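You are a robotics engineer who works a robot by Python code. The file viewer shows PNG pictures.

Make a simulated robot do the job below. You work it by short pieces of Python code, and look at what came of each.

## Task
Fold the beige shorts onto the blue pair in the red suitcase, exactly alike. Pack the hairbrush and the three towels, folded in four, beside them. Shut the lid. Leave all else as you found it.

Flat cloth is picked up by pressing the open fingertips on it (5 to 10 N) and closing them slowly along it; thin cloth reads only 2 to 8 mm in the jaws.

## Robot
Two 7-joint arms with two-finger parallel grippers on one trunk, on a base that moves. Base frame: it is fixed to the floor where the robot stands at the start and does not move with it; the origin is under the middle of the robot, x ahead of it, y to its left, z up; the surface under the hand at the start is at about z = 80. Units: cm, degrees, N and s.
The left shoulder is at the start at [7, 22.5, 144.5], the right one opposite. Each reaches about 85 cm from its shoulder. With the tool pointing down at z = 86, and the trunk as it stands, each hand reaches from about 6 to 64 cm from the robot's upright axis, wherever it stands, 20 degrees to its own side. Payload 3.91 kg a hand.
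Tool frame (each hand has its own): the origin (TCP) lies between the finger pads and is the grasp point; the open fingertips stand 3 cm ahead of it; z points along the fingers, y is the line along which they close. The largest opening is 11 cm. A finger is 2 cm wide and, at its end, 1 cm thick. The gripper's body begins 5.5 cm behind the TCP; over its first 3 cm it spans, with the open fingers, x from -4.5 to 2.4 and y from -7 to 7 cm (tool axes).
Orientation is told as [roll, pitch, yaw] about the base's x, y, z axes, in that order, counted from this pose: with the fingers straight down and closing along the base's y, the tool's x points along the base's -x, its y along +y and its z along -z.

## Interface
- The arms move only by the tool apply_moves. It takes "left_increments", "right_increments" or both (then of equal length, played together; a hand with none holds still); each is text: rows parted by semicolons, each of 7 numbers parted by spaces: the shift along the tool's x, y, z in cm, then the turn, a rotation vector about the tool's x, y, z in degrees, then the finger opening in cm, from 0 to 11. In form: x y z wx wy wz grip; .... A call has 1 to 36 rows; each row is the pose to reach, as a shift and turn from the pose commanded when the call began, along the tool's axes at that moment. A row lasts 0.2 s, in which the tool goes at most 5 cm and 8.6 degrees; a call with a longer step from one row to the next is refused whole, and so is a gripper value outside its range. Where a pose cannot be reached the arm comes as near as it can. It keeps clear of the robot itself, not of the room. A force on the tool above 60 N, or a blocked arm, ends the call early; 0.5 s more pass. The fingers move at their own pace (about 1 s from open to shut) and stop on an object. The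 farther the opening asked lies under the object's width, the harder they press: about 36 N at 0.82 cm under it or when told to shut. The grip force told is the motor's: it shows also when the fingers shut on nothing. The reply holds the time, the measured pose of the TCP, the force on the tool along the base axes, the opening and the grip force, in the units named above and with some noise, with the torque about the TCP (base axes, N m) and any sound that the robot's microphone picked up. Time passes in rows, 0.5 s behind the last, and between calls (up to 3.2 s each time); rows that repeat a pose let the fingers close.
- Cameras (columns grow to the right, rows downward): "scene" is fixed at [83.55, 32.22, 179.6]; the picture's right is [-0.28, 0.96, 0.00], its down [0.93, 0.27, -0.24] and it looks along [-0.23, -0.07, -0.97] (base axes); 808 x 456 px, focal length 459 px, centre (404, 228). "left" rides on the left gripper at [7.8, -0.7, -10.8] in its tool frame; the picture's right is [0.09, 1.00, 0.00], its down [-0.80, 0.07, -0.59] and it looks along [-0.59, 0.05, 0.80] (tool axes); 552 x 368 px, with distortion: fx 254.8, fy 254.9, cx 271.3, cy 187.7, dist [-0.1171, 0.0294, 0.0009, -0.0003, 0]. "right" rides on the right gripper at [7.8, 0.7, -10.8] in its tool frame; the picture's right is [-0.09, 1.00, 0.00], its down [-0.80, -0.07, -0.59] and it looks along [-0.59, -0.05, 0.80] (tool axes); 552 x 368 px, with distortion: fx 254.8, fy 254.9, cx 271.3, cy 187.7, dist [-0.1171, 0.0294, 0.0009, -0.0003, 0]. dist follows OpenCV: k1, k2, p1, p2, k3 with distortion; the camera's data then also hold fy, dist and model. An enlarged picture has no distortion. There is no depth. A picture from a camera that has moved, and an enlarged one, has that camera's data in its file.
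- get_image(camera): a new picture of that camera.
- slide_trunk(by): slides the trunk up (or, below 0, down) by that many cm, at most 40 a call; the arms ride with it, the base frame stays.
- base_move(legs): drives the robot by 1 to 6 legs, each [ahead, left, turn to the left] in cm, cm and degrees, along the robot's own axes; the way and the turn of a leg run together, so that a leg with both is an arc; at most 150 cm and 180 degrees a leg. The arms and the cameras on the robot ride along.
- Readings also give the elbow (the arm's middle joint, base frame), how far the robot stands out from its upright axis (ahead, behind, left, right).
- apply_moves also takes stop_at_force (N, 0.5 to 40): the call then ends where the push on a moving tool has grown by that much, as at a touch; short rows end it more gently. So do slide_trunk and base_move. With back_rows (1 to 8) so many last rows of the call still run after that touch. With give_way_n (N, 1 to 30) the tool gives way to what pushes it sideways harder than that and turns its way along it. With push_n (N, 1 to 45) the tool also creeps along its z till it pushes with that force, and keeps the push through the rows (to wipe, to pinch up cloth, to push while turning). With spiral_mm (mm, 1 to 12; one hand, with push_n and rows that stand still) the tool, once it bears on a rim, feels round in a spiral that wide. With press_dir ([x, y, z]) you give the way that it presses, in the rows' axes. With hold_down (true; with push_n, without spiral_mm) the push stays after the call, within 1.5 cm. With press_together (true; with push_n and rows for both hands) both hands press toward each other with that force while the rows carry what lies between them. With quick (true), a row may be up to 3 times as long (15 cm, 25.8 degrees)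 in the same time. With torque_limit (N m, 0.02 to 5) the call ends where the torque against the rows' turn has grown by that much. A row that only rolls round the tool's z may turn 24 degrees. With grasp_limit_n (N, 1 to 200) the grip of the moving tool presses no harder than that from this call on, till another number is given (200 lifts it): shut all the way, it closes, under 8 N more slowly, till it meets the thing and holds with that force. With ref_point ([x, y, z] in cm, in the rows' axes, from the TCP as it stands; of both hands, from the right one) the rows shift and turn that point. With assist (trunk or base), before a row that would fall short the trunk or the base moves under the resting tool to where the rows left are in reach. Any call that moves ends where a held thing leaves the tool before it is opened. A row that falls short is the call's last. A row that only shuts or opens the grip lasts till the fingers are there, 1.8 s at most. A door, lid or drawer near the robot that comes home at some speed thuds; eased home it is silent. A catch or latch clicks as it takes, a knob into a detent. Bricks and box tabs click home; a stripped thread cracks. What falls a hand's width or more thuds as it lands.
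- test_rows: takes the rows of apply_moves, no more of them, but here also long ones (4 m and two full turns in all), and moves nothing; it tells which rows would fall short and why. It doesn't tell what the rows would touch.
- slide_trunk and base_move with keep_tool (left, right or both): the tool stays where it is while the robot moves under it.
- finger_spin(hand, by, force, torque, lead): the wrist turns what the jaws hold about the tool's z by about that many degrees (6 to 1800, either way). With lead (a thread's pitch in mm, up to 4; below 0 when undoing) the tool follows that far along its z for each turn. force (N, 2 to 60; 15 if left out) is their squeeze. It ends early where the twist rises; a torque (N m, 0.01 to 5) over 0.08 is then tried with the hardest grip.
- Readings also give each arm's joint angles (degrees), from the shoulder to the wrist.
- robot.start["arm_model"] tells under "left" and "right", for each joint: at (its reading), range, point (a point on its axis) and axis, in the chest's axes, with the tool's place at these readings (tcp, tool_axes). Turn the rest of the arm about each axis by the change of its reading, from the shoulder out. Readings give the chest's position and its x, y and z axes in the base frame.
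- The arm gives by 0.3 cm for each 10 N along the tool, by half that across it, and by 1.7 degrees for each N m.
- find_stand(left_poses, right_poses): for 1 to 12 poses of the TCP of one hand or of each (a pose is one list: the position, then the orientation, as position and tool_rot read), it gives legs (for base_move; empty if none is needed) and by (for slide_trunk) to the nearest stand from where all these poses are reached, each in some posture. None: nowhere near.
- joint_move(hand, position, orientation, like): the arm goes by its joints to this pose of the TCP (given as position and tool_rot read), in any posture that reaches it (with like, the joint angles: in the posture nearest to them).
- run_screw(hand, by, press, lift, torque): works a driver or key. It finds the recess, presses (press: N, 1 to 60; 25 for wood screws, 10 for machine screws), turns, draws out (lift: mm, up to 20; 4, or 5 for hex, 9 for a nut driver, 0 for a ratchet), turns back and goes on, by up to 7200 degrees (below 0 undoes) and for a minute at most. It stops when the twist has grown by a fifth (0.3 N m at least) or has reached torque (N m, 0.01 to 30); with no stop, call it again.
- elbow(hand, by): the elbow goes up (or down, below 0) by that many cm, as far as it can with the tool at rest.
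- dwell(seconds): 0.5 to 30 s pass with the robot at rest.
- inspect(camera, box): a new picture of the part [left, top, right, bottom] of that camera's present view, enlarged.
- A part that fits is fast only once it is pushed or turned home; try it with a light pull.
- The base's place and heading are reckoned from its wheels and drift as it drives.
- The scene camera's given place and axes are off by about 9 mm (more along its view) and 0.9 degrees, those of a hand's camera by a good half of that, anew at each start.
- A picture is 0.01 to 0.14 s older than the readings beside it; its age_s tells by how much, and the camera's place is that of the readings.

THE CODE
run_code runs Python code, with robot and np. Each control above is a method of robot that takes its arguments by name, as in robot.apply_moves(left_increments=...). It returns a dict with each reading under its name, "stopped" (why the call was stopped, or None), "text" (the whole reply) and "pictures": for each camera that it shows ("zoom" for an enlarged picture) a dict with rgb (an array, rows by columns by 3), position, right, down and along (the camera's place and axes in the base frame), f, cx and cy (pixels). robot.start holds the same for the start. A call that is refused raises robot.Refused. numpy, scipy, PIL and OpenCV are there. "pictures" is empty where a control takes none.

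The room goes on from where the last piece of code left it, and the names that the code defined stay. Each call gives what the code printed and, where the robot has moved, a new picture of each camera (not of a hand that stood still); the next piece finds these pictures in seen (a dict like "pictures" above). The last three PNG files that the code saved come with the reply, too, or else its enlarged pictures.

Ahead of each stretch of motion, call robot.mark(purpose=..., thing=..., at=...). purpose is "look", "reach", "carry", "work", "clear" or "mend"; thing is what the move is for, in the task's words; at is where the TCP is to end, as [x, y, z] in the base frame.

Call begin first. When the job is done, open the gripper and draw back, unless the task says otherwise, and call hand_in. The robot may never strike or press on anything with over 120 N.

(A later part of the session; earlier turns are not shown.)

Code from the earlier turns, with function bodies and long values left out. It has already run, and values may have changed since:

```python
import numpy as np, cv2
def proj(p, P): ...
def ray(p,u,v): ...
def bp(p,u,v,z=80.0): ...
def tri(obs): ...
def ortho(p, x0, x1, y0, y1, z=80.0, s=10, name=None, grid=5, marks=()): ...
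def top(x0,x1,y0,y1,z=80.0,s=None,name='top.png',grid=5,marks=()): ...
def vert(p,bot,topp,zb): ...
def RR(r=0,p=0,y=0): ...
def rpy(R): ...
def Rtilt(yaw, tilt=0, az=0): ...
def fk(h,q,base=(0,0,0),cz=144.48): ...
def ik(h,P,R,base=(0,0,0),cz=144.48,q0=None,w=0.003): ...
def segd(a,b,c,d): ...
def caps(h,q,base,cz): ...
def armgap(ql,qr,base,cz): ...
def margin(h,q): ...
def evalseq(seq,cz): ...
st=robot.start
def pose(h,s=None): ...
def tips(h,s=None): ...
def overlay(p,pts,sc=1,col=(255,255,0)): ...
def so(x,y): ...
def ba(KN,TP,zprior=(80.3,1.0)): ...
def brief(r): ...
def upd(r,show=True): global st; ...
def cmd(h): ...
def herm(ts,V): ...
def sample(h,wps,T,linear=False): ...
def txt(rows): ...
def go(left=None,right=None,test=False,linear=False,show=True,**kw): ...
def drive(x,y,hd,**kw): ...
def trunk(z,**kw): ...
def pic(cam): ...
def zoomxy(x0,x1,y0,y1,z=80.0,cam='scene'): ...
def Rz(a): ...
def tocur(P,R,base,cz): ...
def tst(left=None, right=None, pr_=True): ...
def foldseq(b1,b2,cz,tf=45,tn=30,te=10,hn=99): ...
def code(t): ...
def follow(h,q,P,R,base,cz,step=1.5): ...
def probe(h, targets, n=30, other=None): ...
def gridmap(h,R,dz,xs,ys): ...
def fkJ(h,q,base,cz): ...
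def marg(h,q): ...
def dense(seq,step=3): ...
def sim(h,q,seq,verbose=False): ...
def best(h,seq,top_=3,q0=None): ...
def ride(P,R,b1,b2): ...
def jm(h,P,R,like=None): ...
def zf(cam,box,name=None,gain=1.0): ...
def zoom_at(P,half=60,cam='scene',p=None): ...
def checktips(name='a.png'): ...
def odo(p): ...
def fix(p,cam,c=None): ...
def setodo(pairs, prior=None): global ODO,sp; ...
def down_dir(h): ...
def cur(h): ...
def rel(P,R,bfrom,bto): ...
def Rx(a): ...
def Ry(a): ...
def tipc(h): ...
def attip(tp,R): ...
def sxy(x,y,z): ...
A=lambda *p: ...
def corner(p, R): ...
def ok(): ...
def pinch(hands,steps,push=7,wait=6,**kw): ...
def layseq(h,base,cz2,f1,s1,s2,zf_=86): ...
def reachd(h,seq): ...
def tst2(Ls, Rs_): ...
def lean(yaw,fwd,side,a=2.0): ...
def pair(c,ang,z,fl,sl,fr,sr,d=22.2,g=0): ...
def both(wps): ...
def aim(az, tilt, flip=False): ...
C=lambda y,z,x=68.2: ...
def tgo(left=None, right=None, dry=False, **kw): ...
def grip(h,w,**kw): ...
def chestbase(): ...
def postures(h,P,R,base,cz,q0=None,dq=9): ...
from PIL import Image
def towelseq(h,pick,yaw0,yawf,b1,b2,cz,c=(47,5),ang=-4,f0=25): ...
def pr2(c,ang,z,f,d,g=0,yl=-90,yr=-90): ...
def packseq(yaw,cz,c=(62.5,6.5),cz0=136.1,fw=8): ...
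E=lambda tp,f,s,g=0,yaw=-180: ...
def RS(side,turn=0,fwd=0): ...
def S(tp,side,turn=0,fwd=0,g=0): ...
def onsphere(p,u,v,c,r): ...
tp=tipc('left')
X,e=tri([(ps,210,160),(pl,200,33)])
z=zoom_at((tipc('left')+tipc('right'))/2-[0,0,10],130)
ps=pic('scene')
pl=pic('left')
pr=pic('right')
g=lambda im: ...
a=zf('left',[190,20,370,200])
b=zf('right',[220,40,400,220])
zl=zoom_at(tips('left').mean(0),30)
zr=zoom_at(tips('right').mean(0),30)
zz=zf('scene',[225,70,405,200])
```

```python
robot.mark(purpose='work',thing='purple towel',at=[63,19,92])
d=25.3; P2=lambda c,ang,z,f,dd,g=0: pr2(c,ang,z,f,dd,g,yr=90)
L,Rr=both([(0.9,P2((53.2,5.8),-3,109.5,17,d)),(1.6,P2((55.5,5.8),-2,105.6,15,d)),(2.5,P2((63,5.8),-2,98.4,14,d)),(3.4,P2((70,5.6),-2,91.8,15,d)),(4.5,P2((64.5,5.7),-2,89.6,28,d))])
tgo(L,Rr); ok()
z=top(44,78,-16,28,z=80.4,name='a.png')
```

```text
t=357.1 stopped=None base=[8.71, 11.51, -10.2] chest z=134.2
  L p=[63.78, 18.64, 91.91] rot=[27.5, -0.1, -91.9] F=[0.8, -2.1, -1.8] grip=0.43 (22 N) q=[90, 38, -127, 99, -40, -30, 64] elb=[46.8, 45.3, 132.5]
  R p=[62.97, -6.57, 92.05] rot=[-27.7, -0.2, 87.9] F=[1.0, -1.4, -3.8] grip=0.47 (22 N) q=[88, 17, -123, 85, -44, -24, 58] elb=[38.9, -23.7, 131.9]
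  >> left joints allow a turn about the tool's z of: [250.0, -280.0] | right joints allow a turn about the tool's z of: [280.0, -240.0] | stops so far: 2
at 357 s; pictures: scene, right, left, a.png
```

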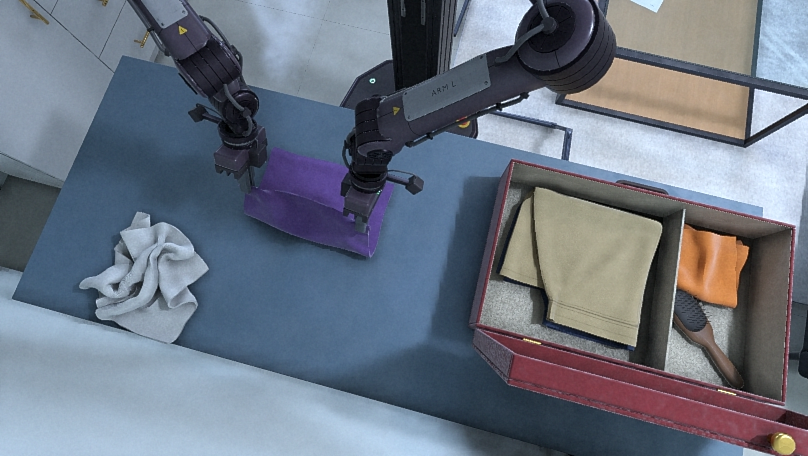

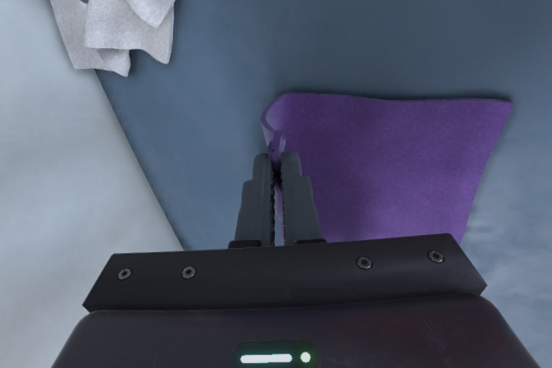

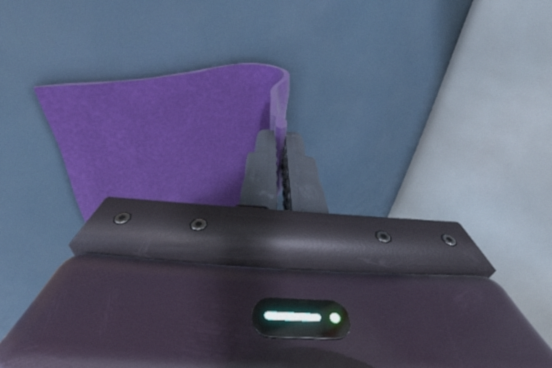

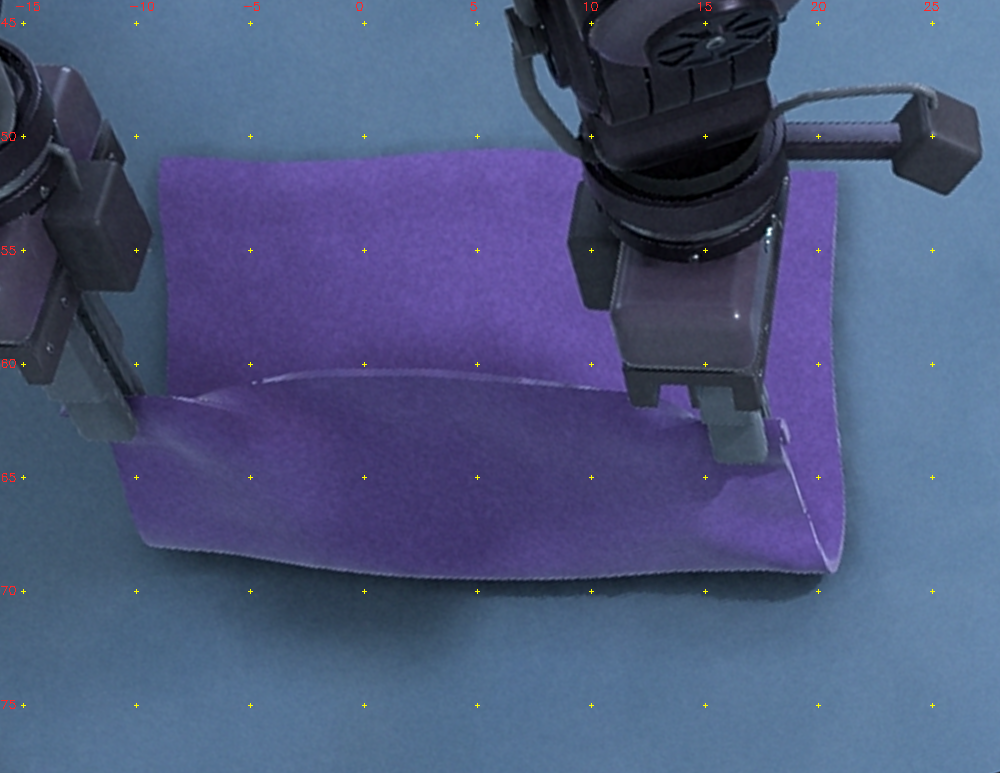

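```python
pl=pic('left'); pr=pic('right')
cl=bp(pl,35,87,80.35); cr=bp(pr,512,102,80.35); print(cl,cr,bp(pl,82,210,80.35),bp(pr,462,240,80.35))
ang=np.degrees(np.arctan2(-(cl[0]-cr[0]),cl[1]-cr[1])); c=(cl+cr)[:2]/2+[2.2,-0.15]; print(ang,c)
d=26.0
robot.mark(purpose='work',thing='purple towel',at=[float(c[0]-2),19,84.6])
L,Rr=both([(0.8,P2((58.3,c[1]),ang,86.8,38,d)),(1.7,P2(c,ang,82.4,42,d))])
tgo(L,Rr); ok()
z=top(44,78,-16,28,z=80.6,name='a.png')
```

```text
[51.73892714 21.41610018 80.35      ] [51.21901262 -8.72137191 80.35      ] [51.04175263 10.92711687 80.35      ] [50.74103483  4.24897663 80.35      ]
-0.9883361357457064 [53.67896988  6.19736414]
t=359.8 stopped=None base=[8.71, 11.51, -10.2] chest z=134.0
  L p=[52.06, 19.41, 84.32] rot=[41.5, 0.1, -90.8] F=[-0.2, -3.0, -0.8] grip=0.43 (22 N) q=[80, 29, -146, 108, -13, -64, 66] elb=[47.5, 41.6, 127.2]
  R p=[51.67, -6.41, 84.53] rot=[-42.0, -0.3, 89.0] F=[0.9, -0.2, -2.3] grip=0.47 (22 N) q=[68, 31, -126, 101, -4, -57, 26] elb=[32.9, -29.6, 122.7]
  >> left joints allow a turn about the tool's z of: [270.0, -270.0] | right joints allow a turn about the tool's z of: [270.0, -220.0] | stops so far: 2
at 360 s; pictures: scene, right, left, a.png
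```

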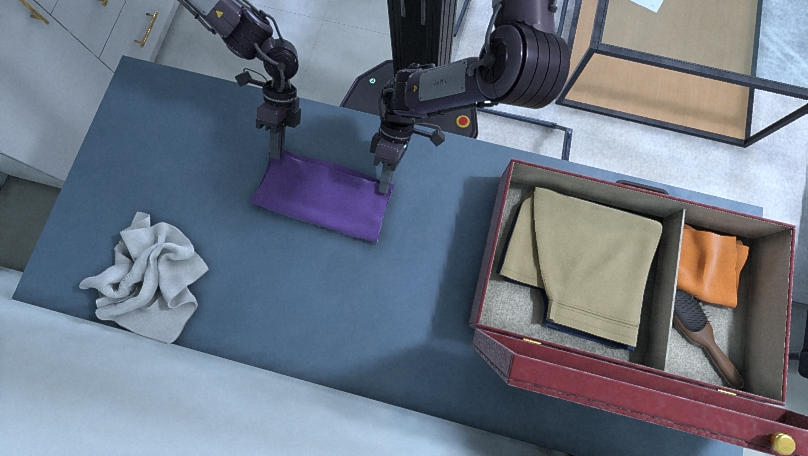

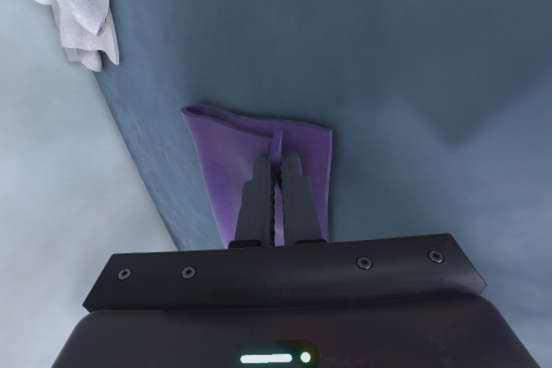

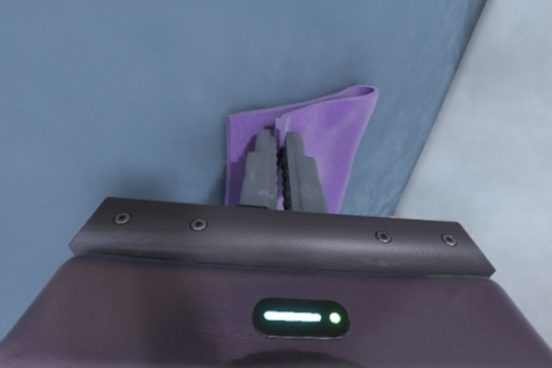

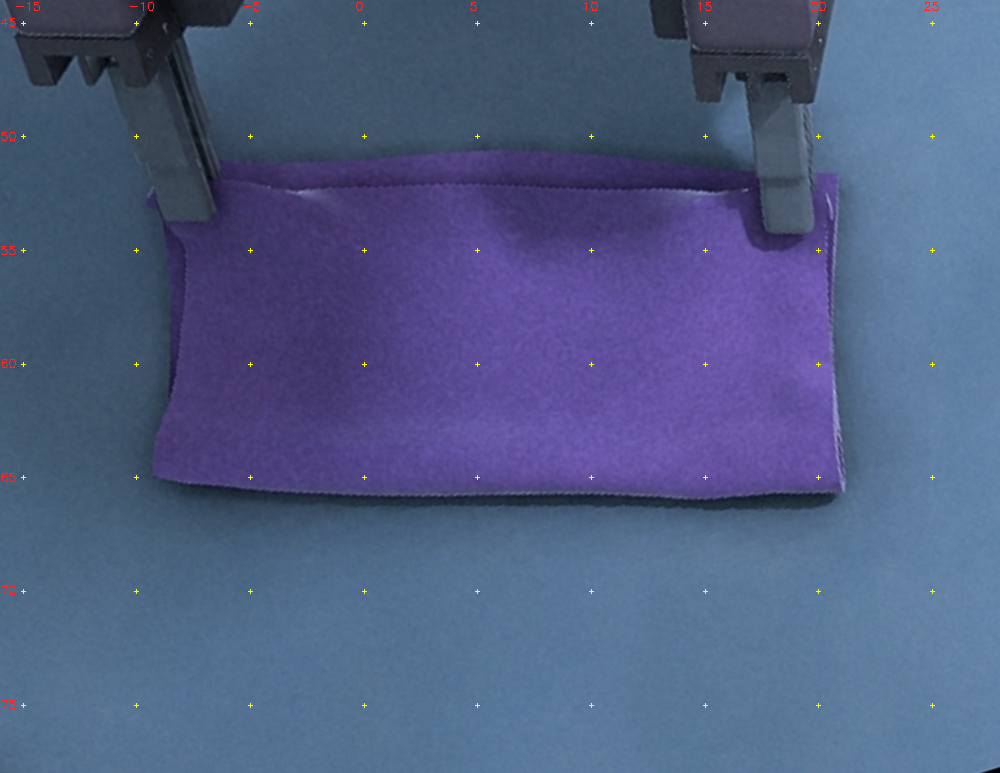

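```python
robot.mark(purpose='clear',thing='purple towel',at=[47.5,19.4,85.5])
cc=lambda dx: (c[0]+dx,c[1])
L,Rr=both([(0.4,P2(cc(-0.5),ang,82.3,42,d,0)),(1.0,P2(cc(-0.6),ang,82.4,42,d,2.6)),(1.4,P2(cc(-0.8),ang,82.4,42,d,2.6)),(2.2,P2(cc(-4.6),ang,83.4,39,d,2.6))])
tgo(L,Rr); ok()
robot.mark(purpose='reach',thing='purple towel',at=[58.3,6.4,92])
RL=Rtilt(-180-1.0)
tgo([(1.0,[50.5,15.5,92],lean(-118,23,0,0),3.6),(2.8,[57.5,6.3,93],RL,5.0)],[(1.0,[47,-11,93],lean(100,28,0,0),3.2),(2.8,[52,-22,103],lean(130,10,0,-10),3.5)]); ok()
pl=pic('left'); ortho(pl,46,72,-14,26,80.8,25,'a.png',2)
```

```text
t=368.4 stopped=None base=[8.71, 11.51, -10.2] chest z=133.9
  L p=[47.57, 19.37, 85.38] rot=[38.6, 0.1, -90.8] F=[-0.5, -4.0, -1.9] grip=2.56 (0 N) q=[78, 32, -144, 115, -16, -68, 66] elb=[46.9, 43.1, 126.7]
  R p=[47.16, -6.32, 85.52] rot=[-39.1, 0.1, 89.0] F=[1.4, -0.2, -2.1] grip=2.63 (0 N) q=[65, 36, -124, 109, -4, -62, 22] elb=[30.6, -31.5, 122.0]
  >> left joints allow a turn about the tool's z of: [280.0, -270.0] | right joints allow a turn about the tool's z of: [270.0, -220.0] | stops so far: 2
t=373.3 stopped=None base=[8.71, 11.51, -10.2] chest z=134.0
  L p=[57.56, 6.41, 92.61] rot=[0.3, -0.1, 179.0] F=[0.6, -2.0, -0.1] grip=4.97 (0 N) q=[80, 19, -105, 80, -69, -5, -20] elb=[49.0, 35.7, 128.4]
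  R p=[52.17, -21.58, 102.77] rot=[-7.6, 6.5, 119.4] F=[1.8, -2.1, -1.6] grip=3.46 (0 N) q=[95, 50, -105, 108, -74, -10, 16] elb=[28.1, -36.5, 135.2]
  >> left joints allow a turn about the tool's z of: [180.0, -190.0] | right joints allow a turn about the tool's z of: [160.0, -190.0] | stops so far: 2
at 373 s; pictures: scene, right, left, a.png
```

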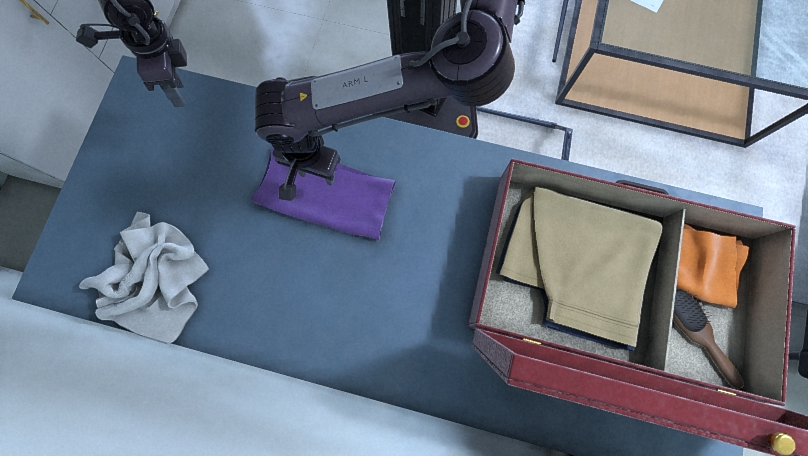

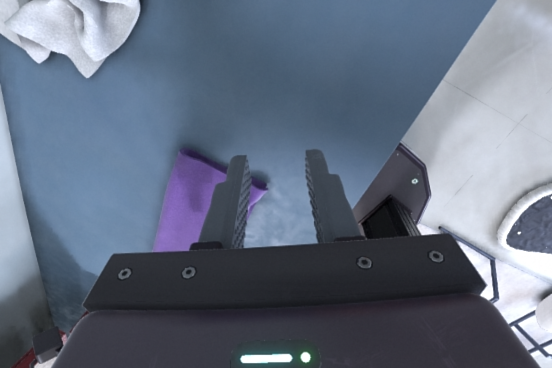

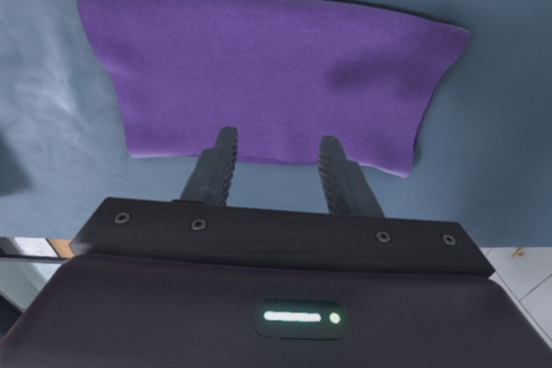

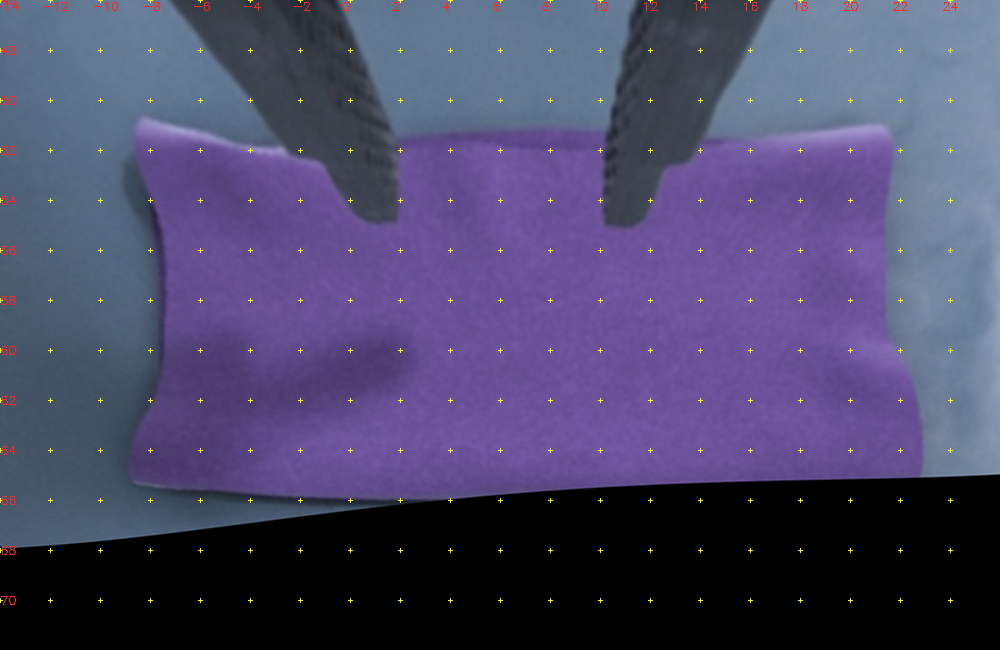

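```python
robot.mark(purpose='reach',thing='purple towel',at=[58.6,6.7,83.7])
RL=Rtilt(-180-0.5)
tgo([(1.4,[58.4,6.6,84.1],RL,5.0)]); ok()
pinch(['left'],[3.7,2.5,1.3,0],wait=4,grasp_limit_n=28)
```

```text
t=375.1 stopped=None base=[8.71, 11.51, -10.2] chest z=134.0
  L p=[58.45, 6.67, 83.81] rot=[0.3, -0.2, 179.6] F=[0.7, -0.1, 2.7] grip=4.97 (0 N) q=[72, 13, -110, 65, -59, -5, -27] elb=[47.9, 32.7, 123.81]
  R p=[52.13, -21.58, 102.8] rot=[-7.7, 6.6, 119.4] F=[1.8, -2.1, -1.4] grip=3.46 (0 N) q=[95, 50, -105, 108, -74, -10, 16] elb=[28.1, -36.5, 135.2]
  >> left joints allow a turn about the tool's z of: [170.0, -340.0] | stops so far: 2
t=379.8 stopped=None base=[8.71, 11.51, -10.2] chest z=134.0
  L p=[58.51, 6.63, 83.7] rot=[0.1, 0.1, 179.6] F=[0.0, -1.1, 8.9] grip=0.86 (26 N) q=[72, 13, -110, 65, -59, -6, -27] elb=[47.9, 32.6, 123.71]
  R p=[52.13, -21.59, 102.79] rot=[-7.7, 6.5, 119.4] F=[2.0, -2.1, -1.5] grip=3.46 (0 N) q=[95, 50, -105, 107, -74, -10, 16] elb=[28.1, -36.5, 135.2]
  >> left joints allow a turn about the tool's z of: [170.0, -340.0] | stops so far: 2
at 380 s; pictures: scene, left
```

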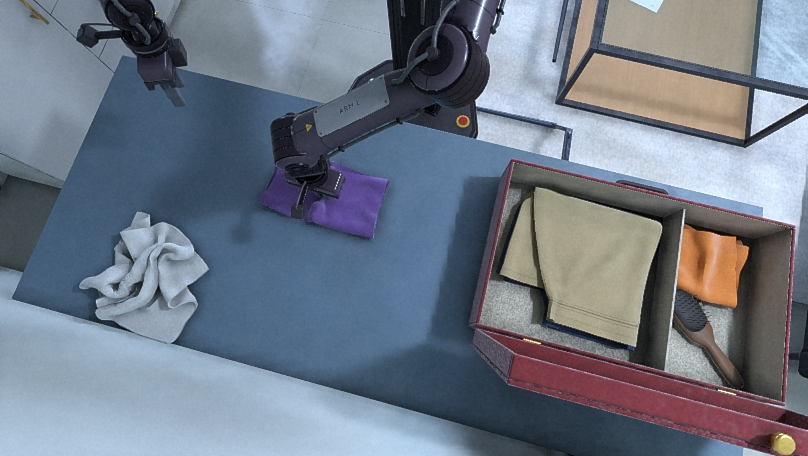

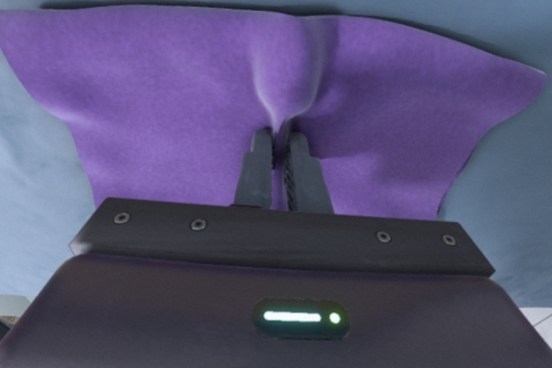

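```python
robot.mark(purpose='carry',thing='purple towel',at=[64,30,111])
tgo([(1.0,)+E([58.5,6.7,89],0,0),(1.9,)+E([59.8,9,99],4,0),(3.4,)+E([65,30,109],14,6)]); ok()
z=zf('scene',[320,170,520,320],'a.png',1.6)
```

```text
t=384.3 stopped=None base=[8.71, 11.51, -10.2] chest z=134.1
  L p=[64.4, 29.83, 111.49] rot=[-6.0, 13.7, -178.3] F=[0.2, -1.8, -1.7] grip=0.83 (26 N) q=[120, 53, -125, 105, -73, 0, -29] elb=[40.6, 52.4, 142.5]
  R p=[52.16, -21.58, 102.77] rot=[-7.6, 6.5, 119.5] F=[2.6, -0.7, -2.5] grip=3.46 (0 N) q=[96, 50, -106, 108, -74, -9, 16] elb=[28.0, -36.5, 135.4]
  >> left joints allow a turn about the tool's z of: [150.0, -190.0] | stops so far: 2
at 385 s; pictures: scene, left, a.png
```

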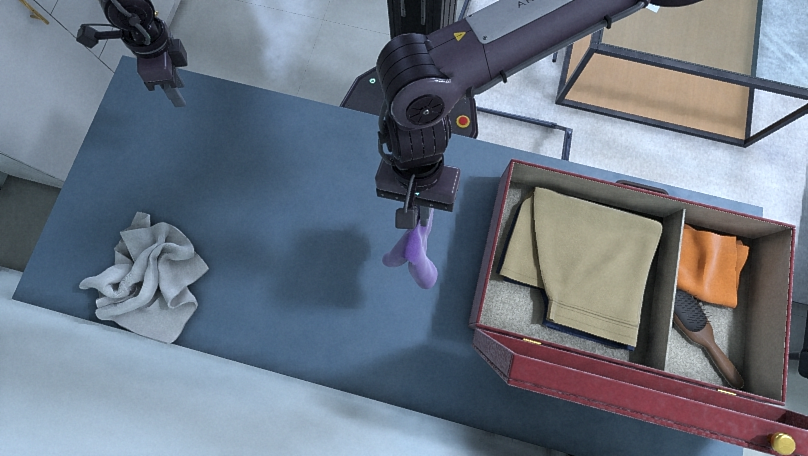

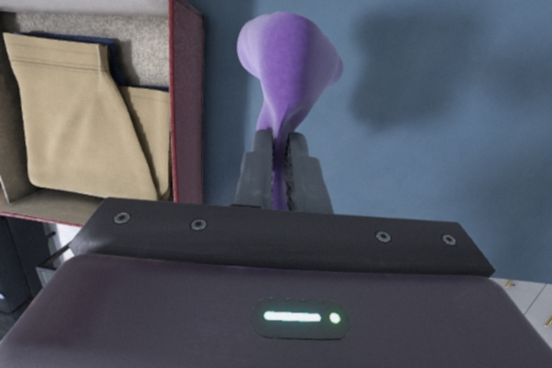

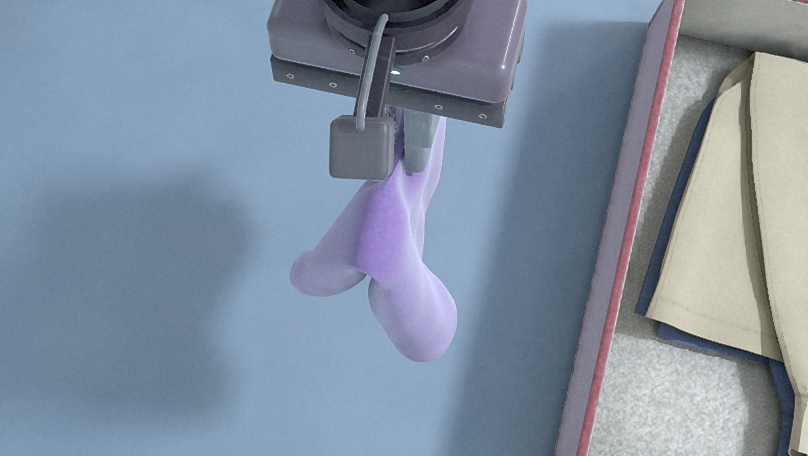

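```python
robot.mark(purpose='carry',thing='purple towel',at=[49.5,103,113])
tgo([(1.5,)+E([59,66,111],13,27),(2.9,)+S([51.5,95,112],52,6,2),(4.0,)+S([50,105.5,112],68,12)]); ok()
pl=pic('left'); tp=tipc('left'); print(tp)
zl=zf('left',[230,0,552,260],'a.png',1.4)
```

```text
Traceback (most recent call last):
  File "code153", line 2, in <module>
    tgo([(1.5,)+E([59,66,111],13,27),(2.9,)+S([51.5,95,112],52,6,2),(4.0,)+S([50,105.5,112],68,12)]); ok()
    ~~~^^^^^^^^^^^^^^^^^^^^^^^^^^^^^^^^^^^^^^^^^^^^^^^^^^^^^^^^^^^^^^^^^^^^^^^^^^^^^^^^^^^^^^^^^^^^^
  File "code86", line 18, in tgo
    if 'every row' not in t: raise RuntimeError(t)
                             ^^^^^^^^^^^^^^^^^^^^^
RuntimeError: left hand would fall short: row 8, 9, 10, 11, 12, 13, 14, 15, 16, 17, 18, 19, 20, 21, 22, 23, 24, 25, 26, 27 (row 8: joint 3, 5 at its end (1 is at the shoulder); short by 4.0 cm and 2.0 degrees; another posture of the arm reaches the last pose; with assist the robot looks for a place from which the rows are in reach)
at 385 s; pictures: scene
```

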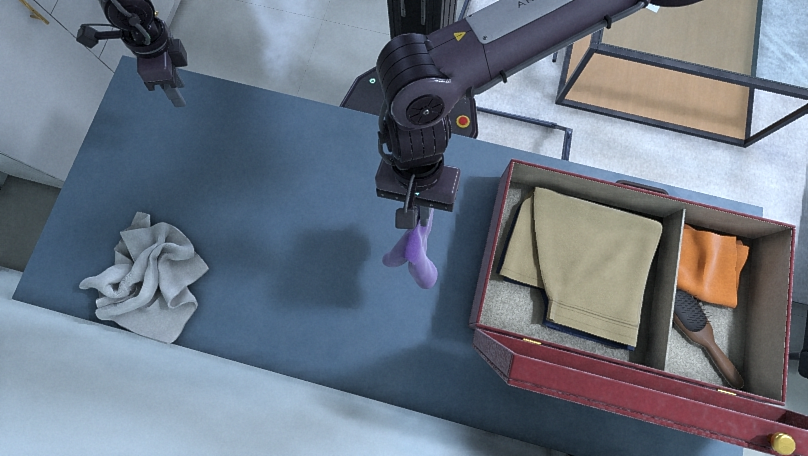

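```python
for mid in (E([63,62,109],20,24),E([62,66,109],22,28),E([63,62,108.5],25,22)):
    W=[(1.5,)+mid,(2.9,)+S([52.5,94,110],50,8,5),(4.0,)+S([50,105.5,112],68,12)]
    tgo(W,dry=True)
```

```text
4.6 s every row is in reach
5.2 s every row is in reach
4.8 s every row is in reach
at 385 s; pictures: scene
```

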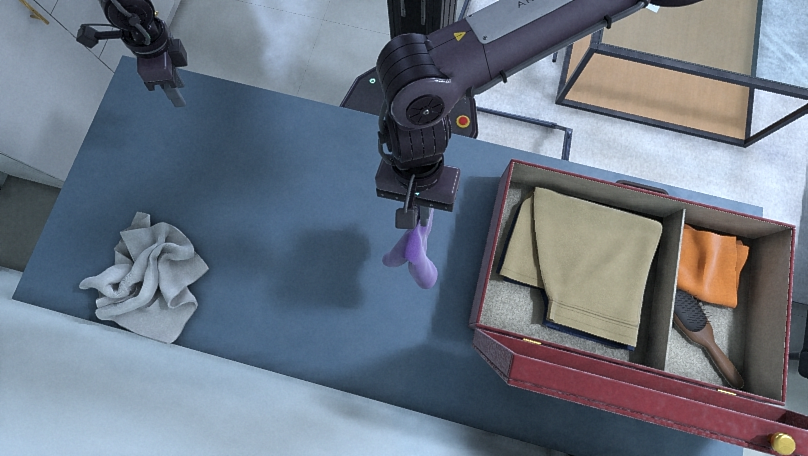

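```python
robot.mark(purpose='carry',thing='purple towel',at=[49.5,103,113])
tgo([(1.7,)+E([63,62,109],20,24),(3.2,)+S([52.5,94,110],50,8,5),(4.6,)+S([50,105.5,112],68,12)]); ok()
pl=pic('left'); tp=tipc('left'); print(tp)
zl=zf('left',[230,0,552,260],'a.png',1.4)
```

```text
t=390.6 stopped=stopped in row 25 (left hand): the arm was blocked; the commanded pose is now the measured one base=[8.7, 11.51, -10.2] chest z=134.1
  L p=[48.6, 103.72, 115.32] rot=[-69.4, 0.8, 170.3] F=[1.1, -2.0, -3.3] grip=0.76 (26 N) q=[80, 88, -119, 32, -20, -19, -131] elb=[27.6, 61.8, 132.3]
  R p=[51.83, -21.7, 102.88] rot=[-7.7, 6.6, 119.4] F=[1.1, 0.0, -2.2] grip=3.46 (0 N) q=[96, 51, -106, 107, -74, -9, 16] elb=[27.7, -36.7, 135.3]
  >> left hand out of reach, approached as far as the arm can: row 25 (row 25: the arm is stretched; short by 0.4 cm and 0.0 degrees) | left joints allow a turn about the tool's z of: [30.0, -360.0] | stops so far: 3 | stopped in row 25 (left hand): the arm was blocked; the commanded pose is now the measured one
Traceback (most recent call last):
  File "code155", line 2, in <module>
    tgo([(1.7,)+E([63,62,109],20,24),(3.2,)+S([52.5,94,110],50,8,5),(4.6,)+S([50,105.5,112],68,12)]); ok()
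                                                                                                      ~~^^
  File "code54", line 3, in ok
    if st['stopped'] is not None or 'out of reach' in st['text'] or 'cut short' in st['text']: raise RuntimeError('stopped: %s'%st['stopped'])
                                                                                               ^^^^^^^^^^^^^^^^^^^^^^^^^^^^^^^^^^^^^^^^^^^^^^^
RuntimeError: stopped: stopped in row 25 (left hand): the arm was blocked; the commanded pose is now the measured one
at 391 s; pictures: scene, left
```

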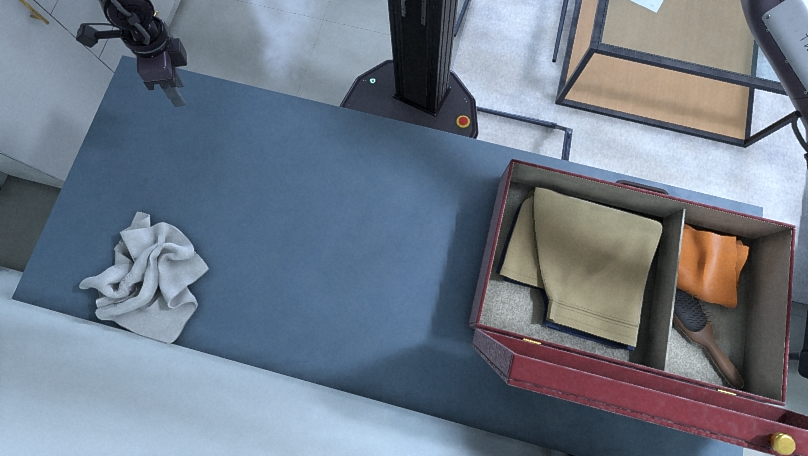

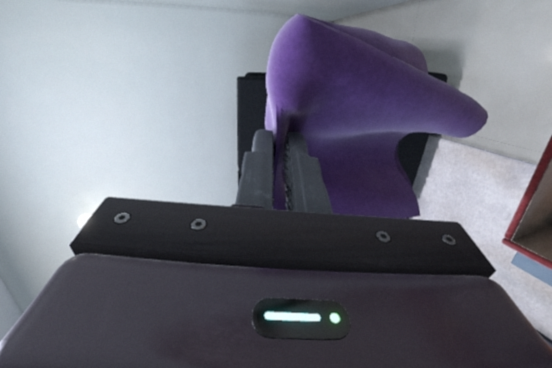

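```python
pl=pic('left'); tp=tipc('left'); print(tp, pl['position'], pose('left')[0]+pose('left')[1]@[7.8,-0.7,-10.8])
zl=zf('left',[230,0,552,260],'a.png',1.6)
print(onsphere(pl,487,117,tp,15).round(1),onsphere(pl,420,215,tp,15.4).round(1),bp(pl,503,241,91).round(1))
```

```text
[ 49.08767501 106.48554829 114.26457794] [ 54.13324834  92.7348413  120.1276638 ] [ 54.56458689  92.6942466  119.88360222]
[ 51.9 103.1  99.9] [ 42.5 105.2 100.4] [ 39.8 101.4  91. ]
at 394 s; pictures: a.png
```

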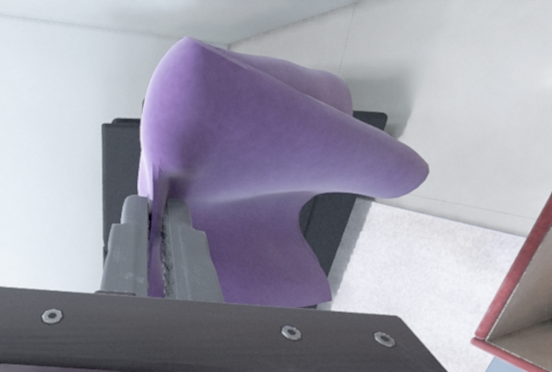

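```python
robot.mark(purpose='carry',thing='purple towel',at=[49.6,91.4,94])
trunk(121); ok()
tgo([(0.9,)+S([49.6,104,96],67,12),(1.7,)+S([49.7,100,93.6],64,7),(2.9,)+S([49.8,94,92.4],60,4)]); ok()
z=zf('scene',[690,190,808,330]); ortho(z,36,64,80,108,92,30,'a.png',2)
```

```text
t=395.7 stopped=None base=[8.71, 11.51, -10.2] chest z=120.9
  L p=[48.61, 103.73, 101.89] rot=[-69.0, 1.1, 170.7] F=[2.7, -0.7, -3.2] grip=0.76 (26 N) q=[80, 89, -117, 34, -20, -20, -132] elb=[26.9, 62.0, 119.3]
  R p=[52.0, -21.66, 89.88] rot=[-7.8, 6.6, 119.4] F=[0.8, -1.6, -3.2] grip=3.46 (0 N) q=[96, 51, -106, 108, -74, -9, 15] elb=[27.5, -36.9, 122.3]
  >> stops so far: 3
t=400.2 stopped=None base=[8.71, 11.51, -10.2] chest z=121.1
  L p=[49.65, 91.61, 93.83] rot=[-60.6, -0.8, 178.1] F=[2.1, 0.7, -1.3] grip=0.72 (26 N) q=[93, 93, -123, 61, -40, -41, -117] elb=[24.8, 62.4, 119.7]
  R p=[51.98, -21.58, 89.77] rot=[-7.8, 6.6, 119.5] F=[3.6, -1.9, -1.0] grip=3.46 (0 N) q=[96, 51, -106, 108, -73, -9, 15] elb=[27.5, -36.9, 122.3]
  >> left joints allow a turn about the tool's z of: [50.0, -360.0] | stops so far: 3
at 400 s; pictures: scene, right, left, a.png
```

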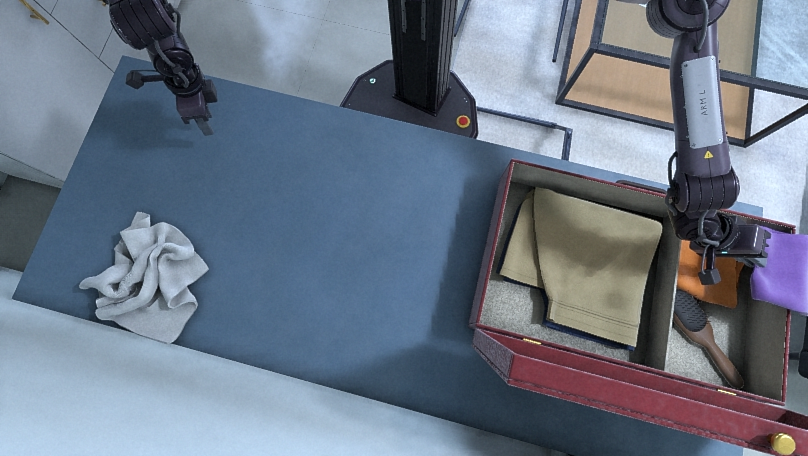

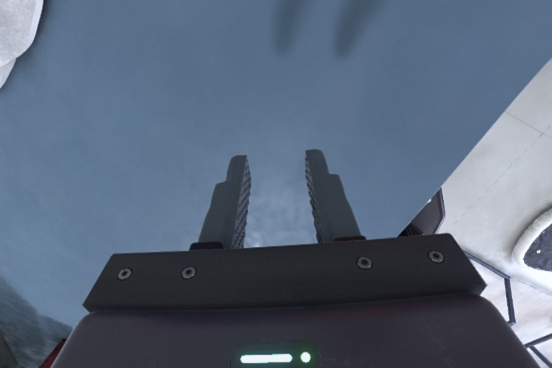

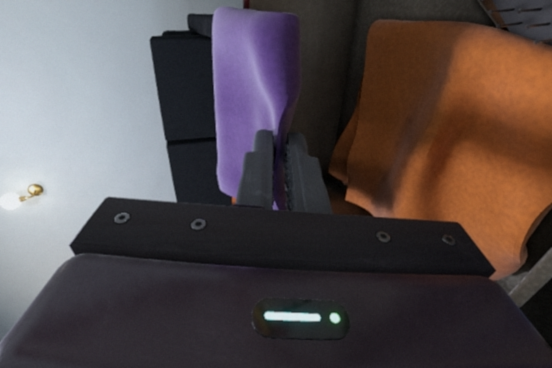

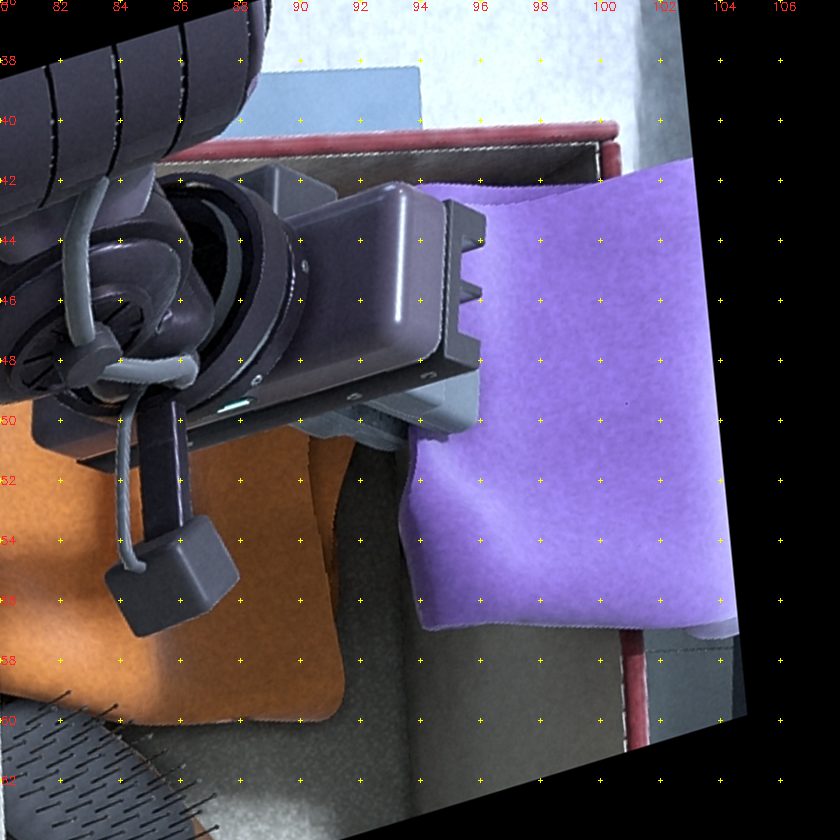

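```python
robot.mark(purpose='carry',thing='purple towel',at=[49.5,85,88.5])
tgo([(0.8,)+S([50.1,89.8,91.3],55,6,1),(1.6,)+S([50.0,87.4,88.3],41,4,2),(2.6,)+S([49.6,86.3,85.6],25,1,3)]); ok()
z=zf('scene',[670,215,800,335]); ortho(z,36,64,78,106,83.5,30,'a.png',2)
```

```text
t=403.2 stopped=None base=[8.71, 11.51, -10.2] chest z=121.1
  L p=[49.33, 85.11, 88.2] rot=[-25.6, 2.4, -178.8] F=[2.7, -0.5, 0.0] grip=0.65 (30 N) q=[99, 90, -126, 53, -57, -6, -112] elb=[26.4, 62.1, 119.8]
  R p=[51.99, -21.58, 89.76] rot=[-7.8, 6.6, 119.5] F=[2.4, -1.4, 0.2] grip=3.46 (0 N) q=[96, 51, -106, 108, -73, -9, 15] elb=[27.5, -36.9, 122.3]
  >> left joints allow a turn about the tool's z of: [60.0, -320.0] | stops so far: 3
at 403 s; pictures: scene, left, a.png
```

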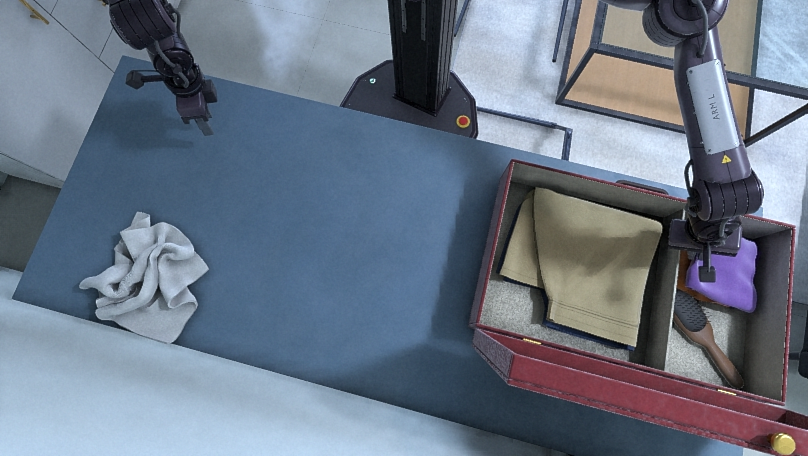

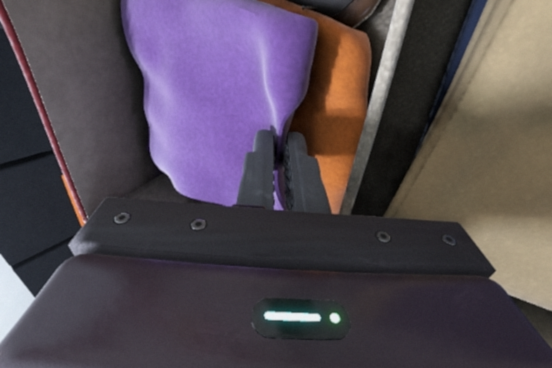

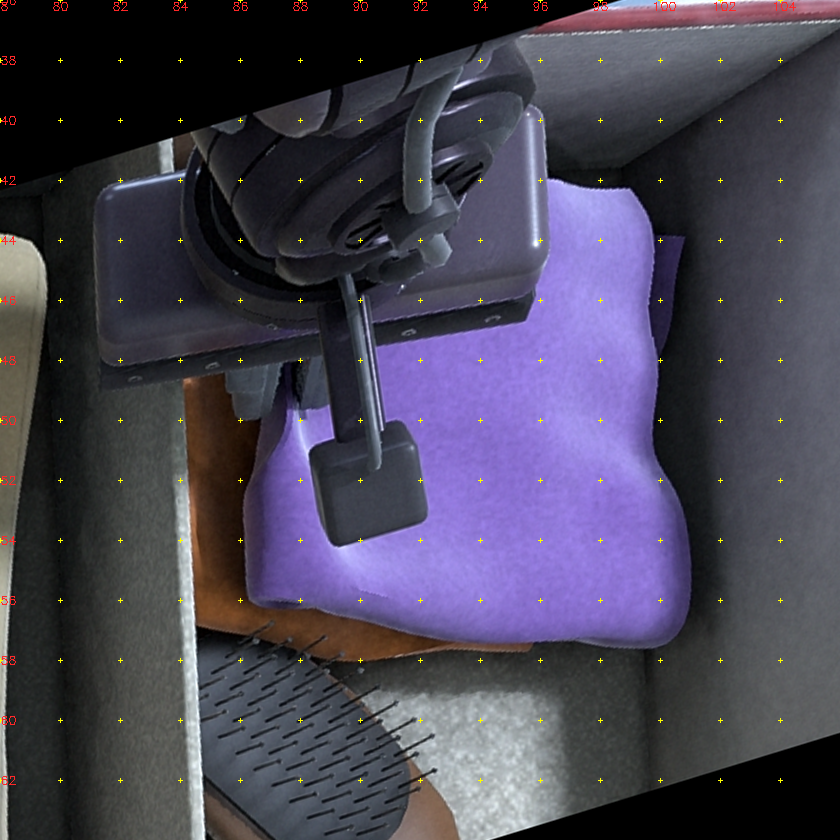

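```python
robot.mark(purpose='clear',thing='purple towel',at=[52,76,101])
tgo([(0.4,)+S([49.6,86.0,85.4],21,1,3,0),(1.0,)+S([49.6,86.4,85.5],21,1,3,2.4),(1.4,)+S([49.6,86.4,85.7],21,1,3,2.6),(2.0,)+S([49.5,85.4,89.3],22,0,4,2.8),(3.1,)+S([53,77,98.5],25,0,13,3.4)]); ok()
z=zf('scene',[670,215,800,335]); ortho(z,36,64,78,106,83.5,30,'a.png',2)
zl=zf('left',[130,20,340,200],'b.png',1.2)
zg=top(72,102,-42,-6,z=80.4,name='c.png',grid=2)
```

```text
t=407.5 stopped=None base=[8.71, 11.51, -10.2] chest z=121.0
  L p=[52.54, 75.71, 100.91] rot=[-25.9, 12.2, -178.1] F=[1.2, 0.0, -1.3] grip=3.28 (0 N) q=[88, 103, -84, 82, -78, -22, -99] elb=[19.9, 62.9, 121.1]
  R p=[51.98, -21.58, 89.77] rot=[-7.8, 6.6, 119.4] F=[0.2, -0.5, -2.0] grip=3.46 (0 N) q=[96, 51, -106, 108, -74, -9, 15] elb=[27.6, -36.8, 122.3]
  >> left joints allow a turn about the tool's z of: [80.0, -260.0] | stops so far: 3
at 408 s; pictures: scene, left, a.png, b.png, c.png
```

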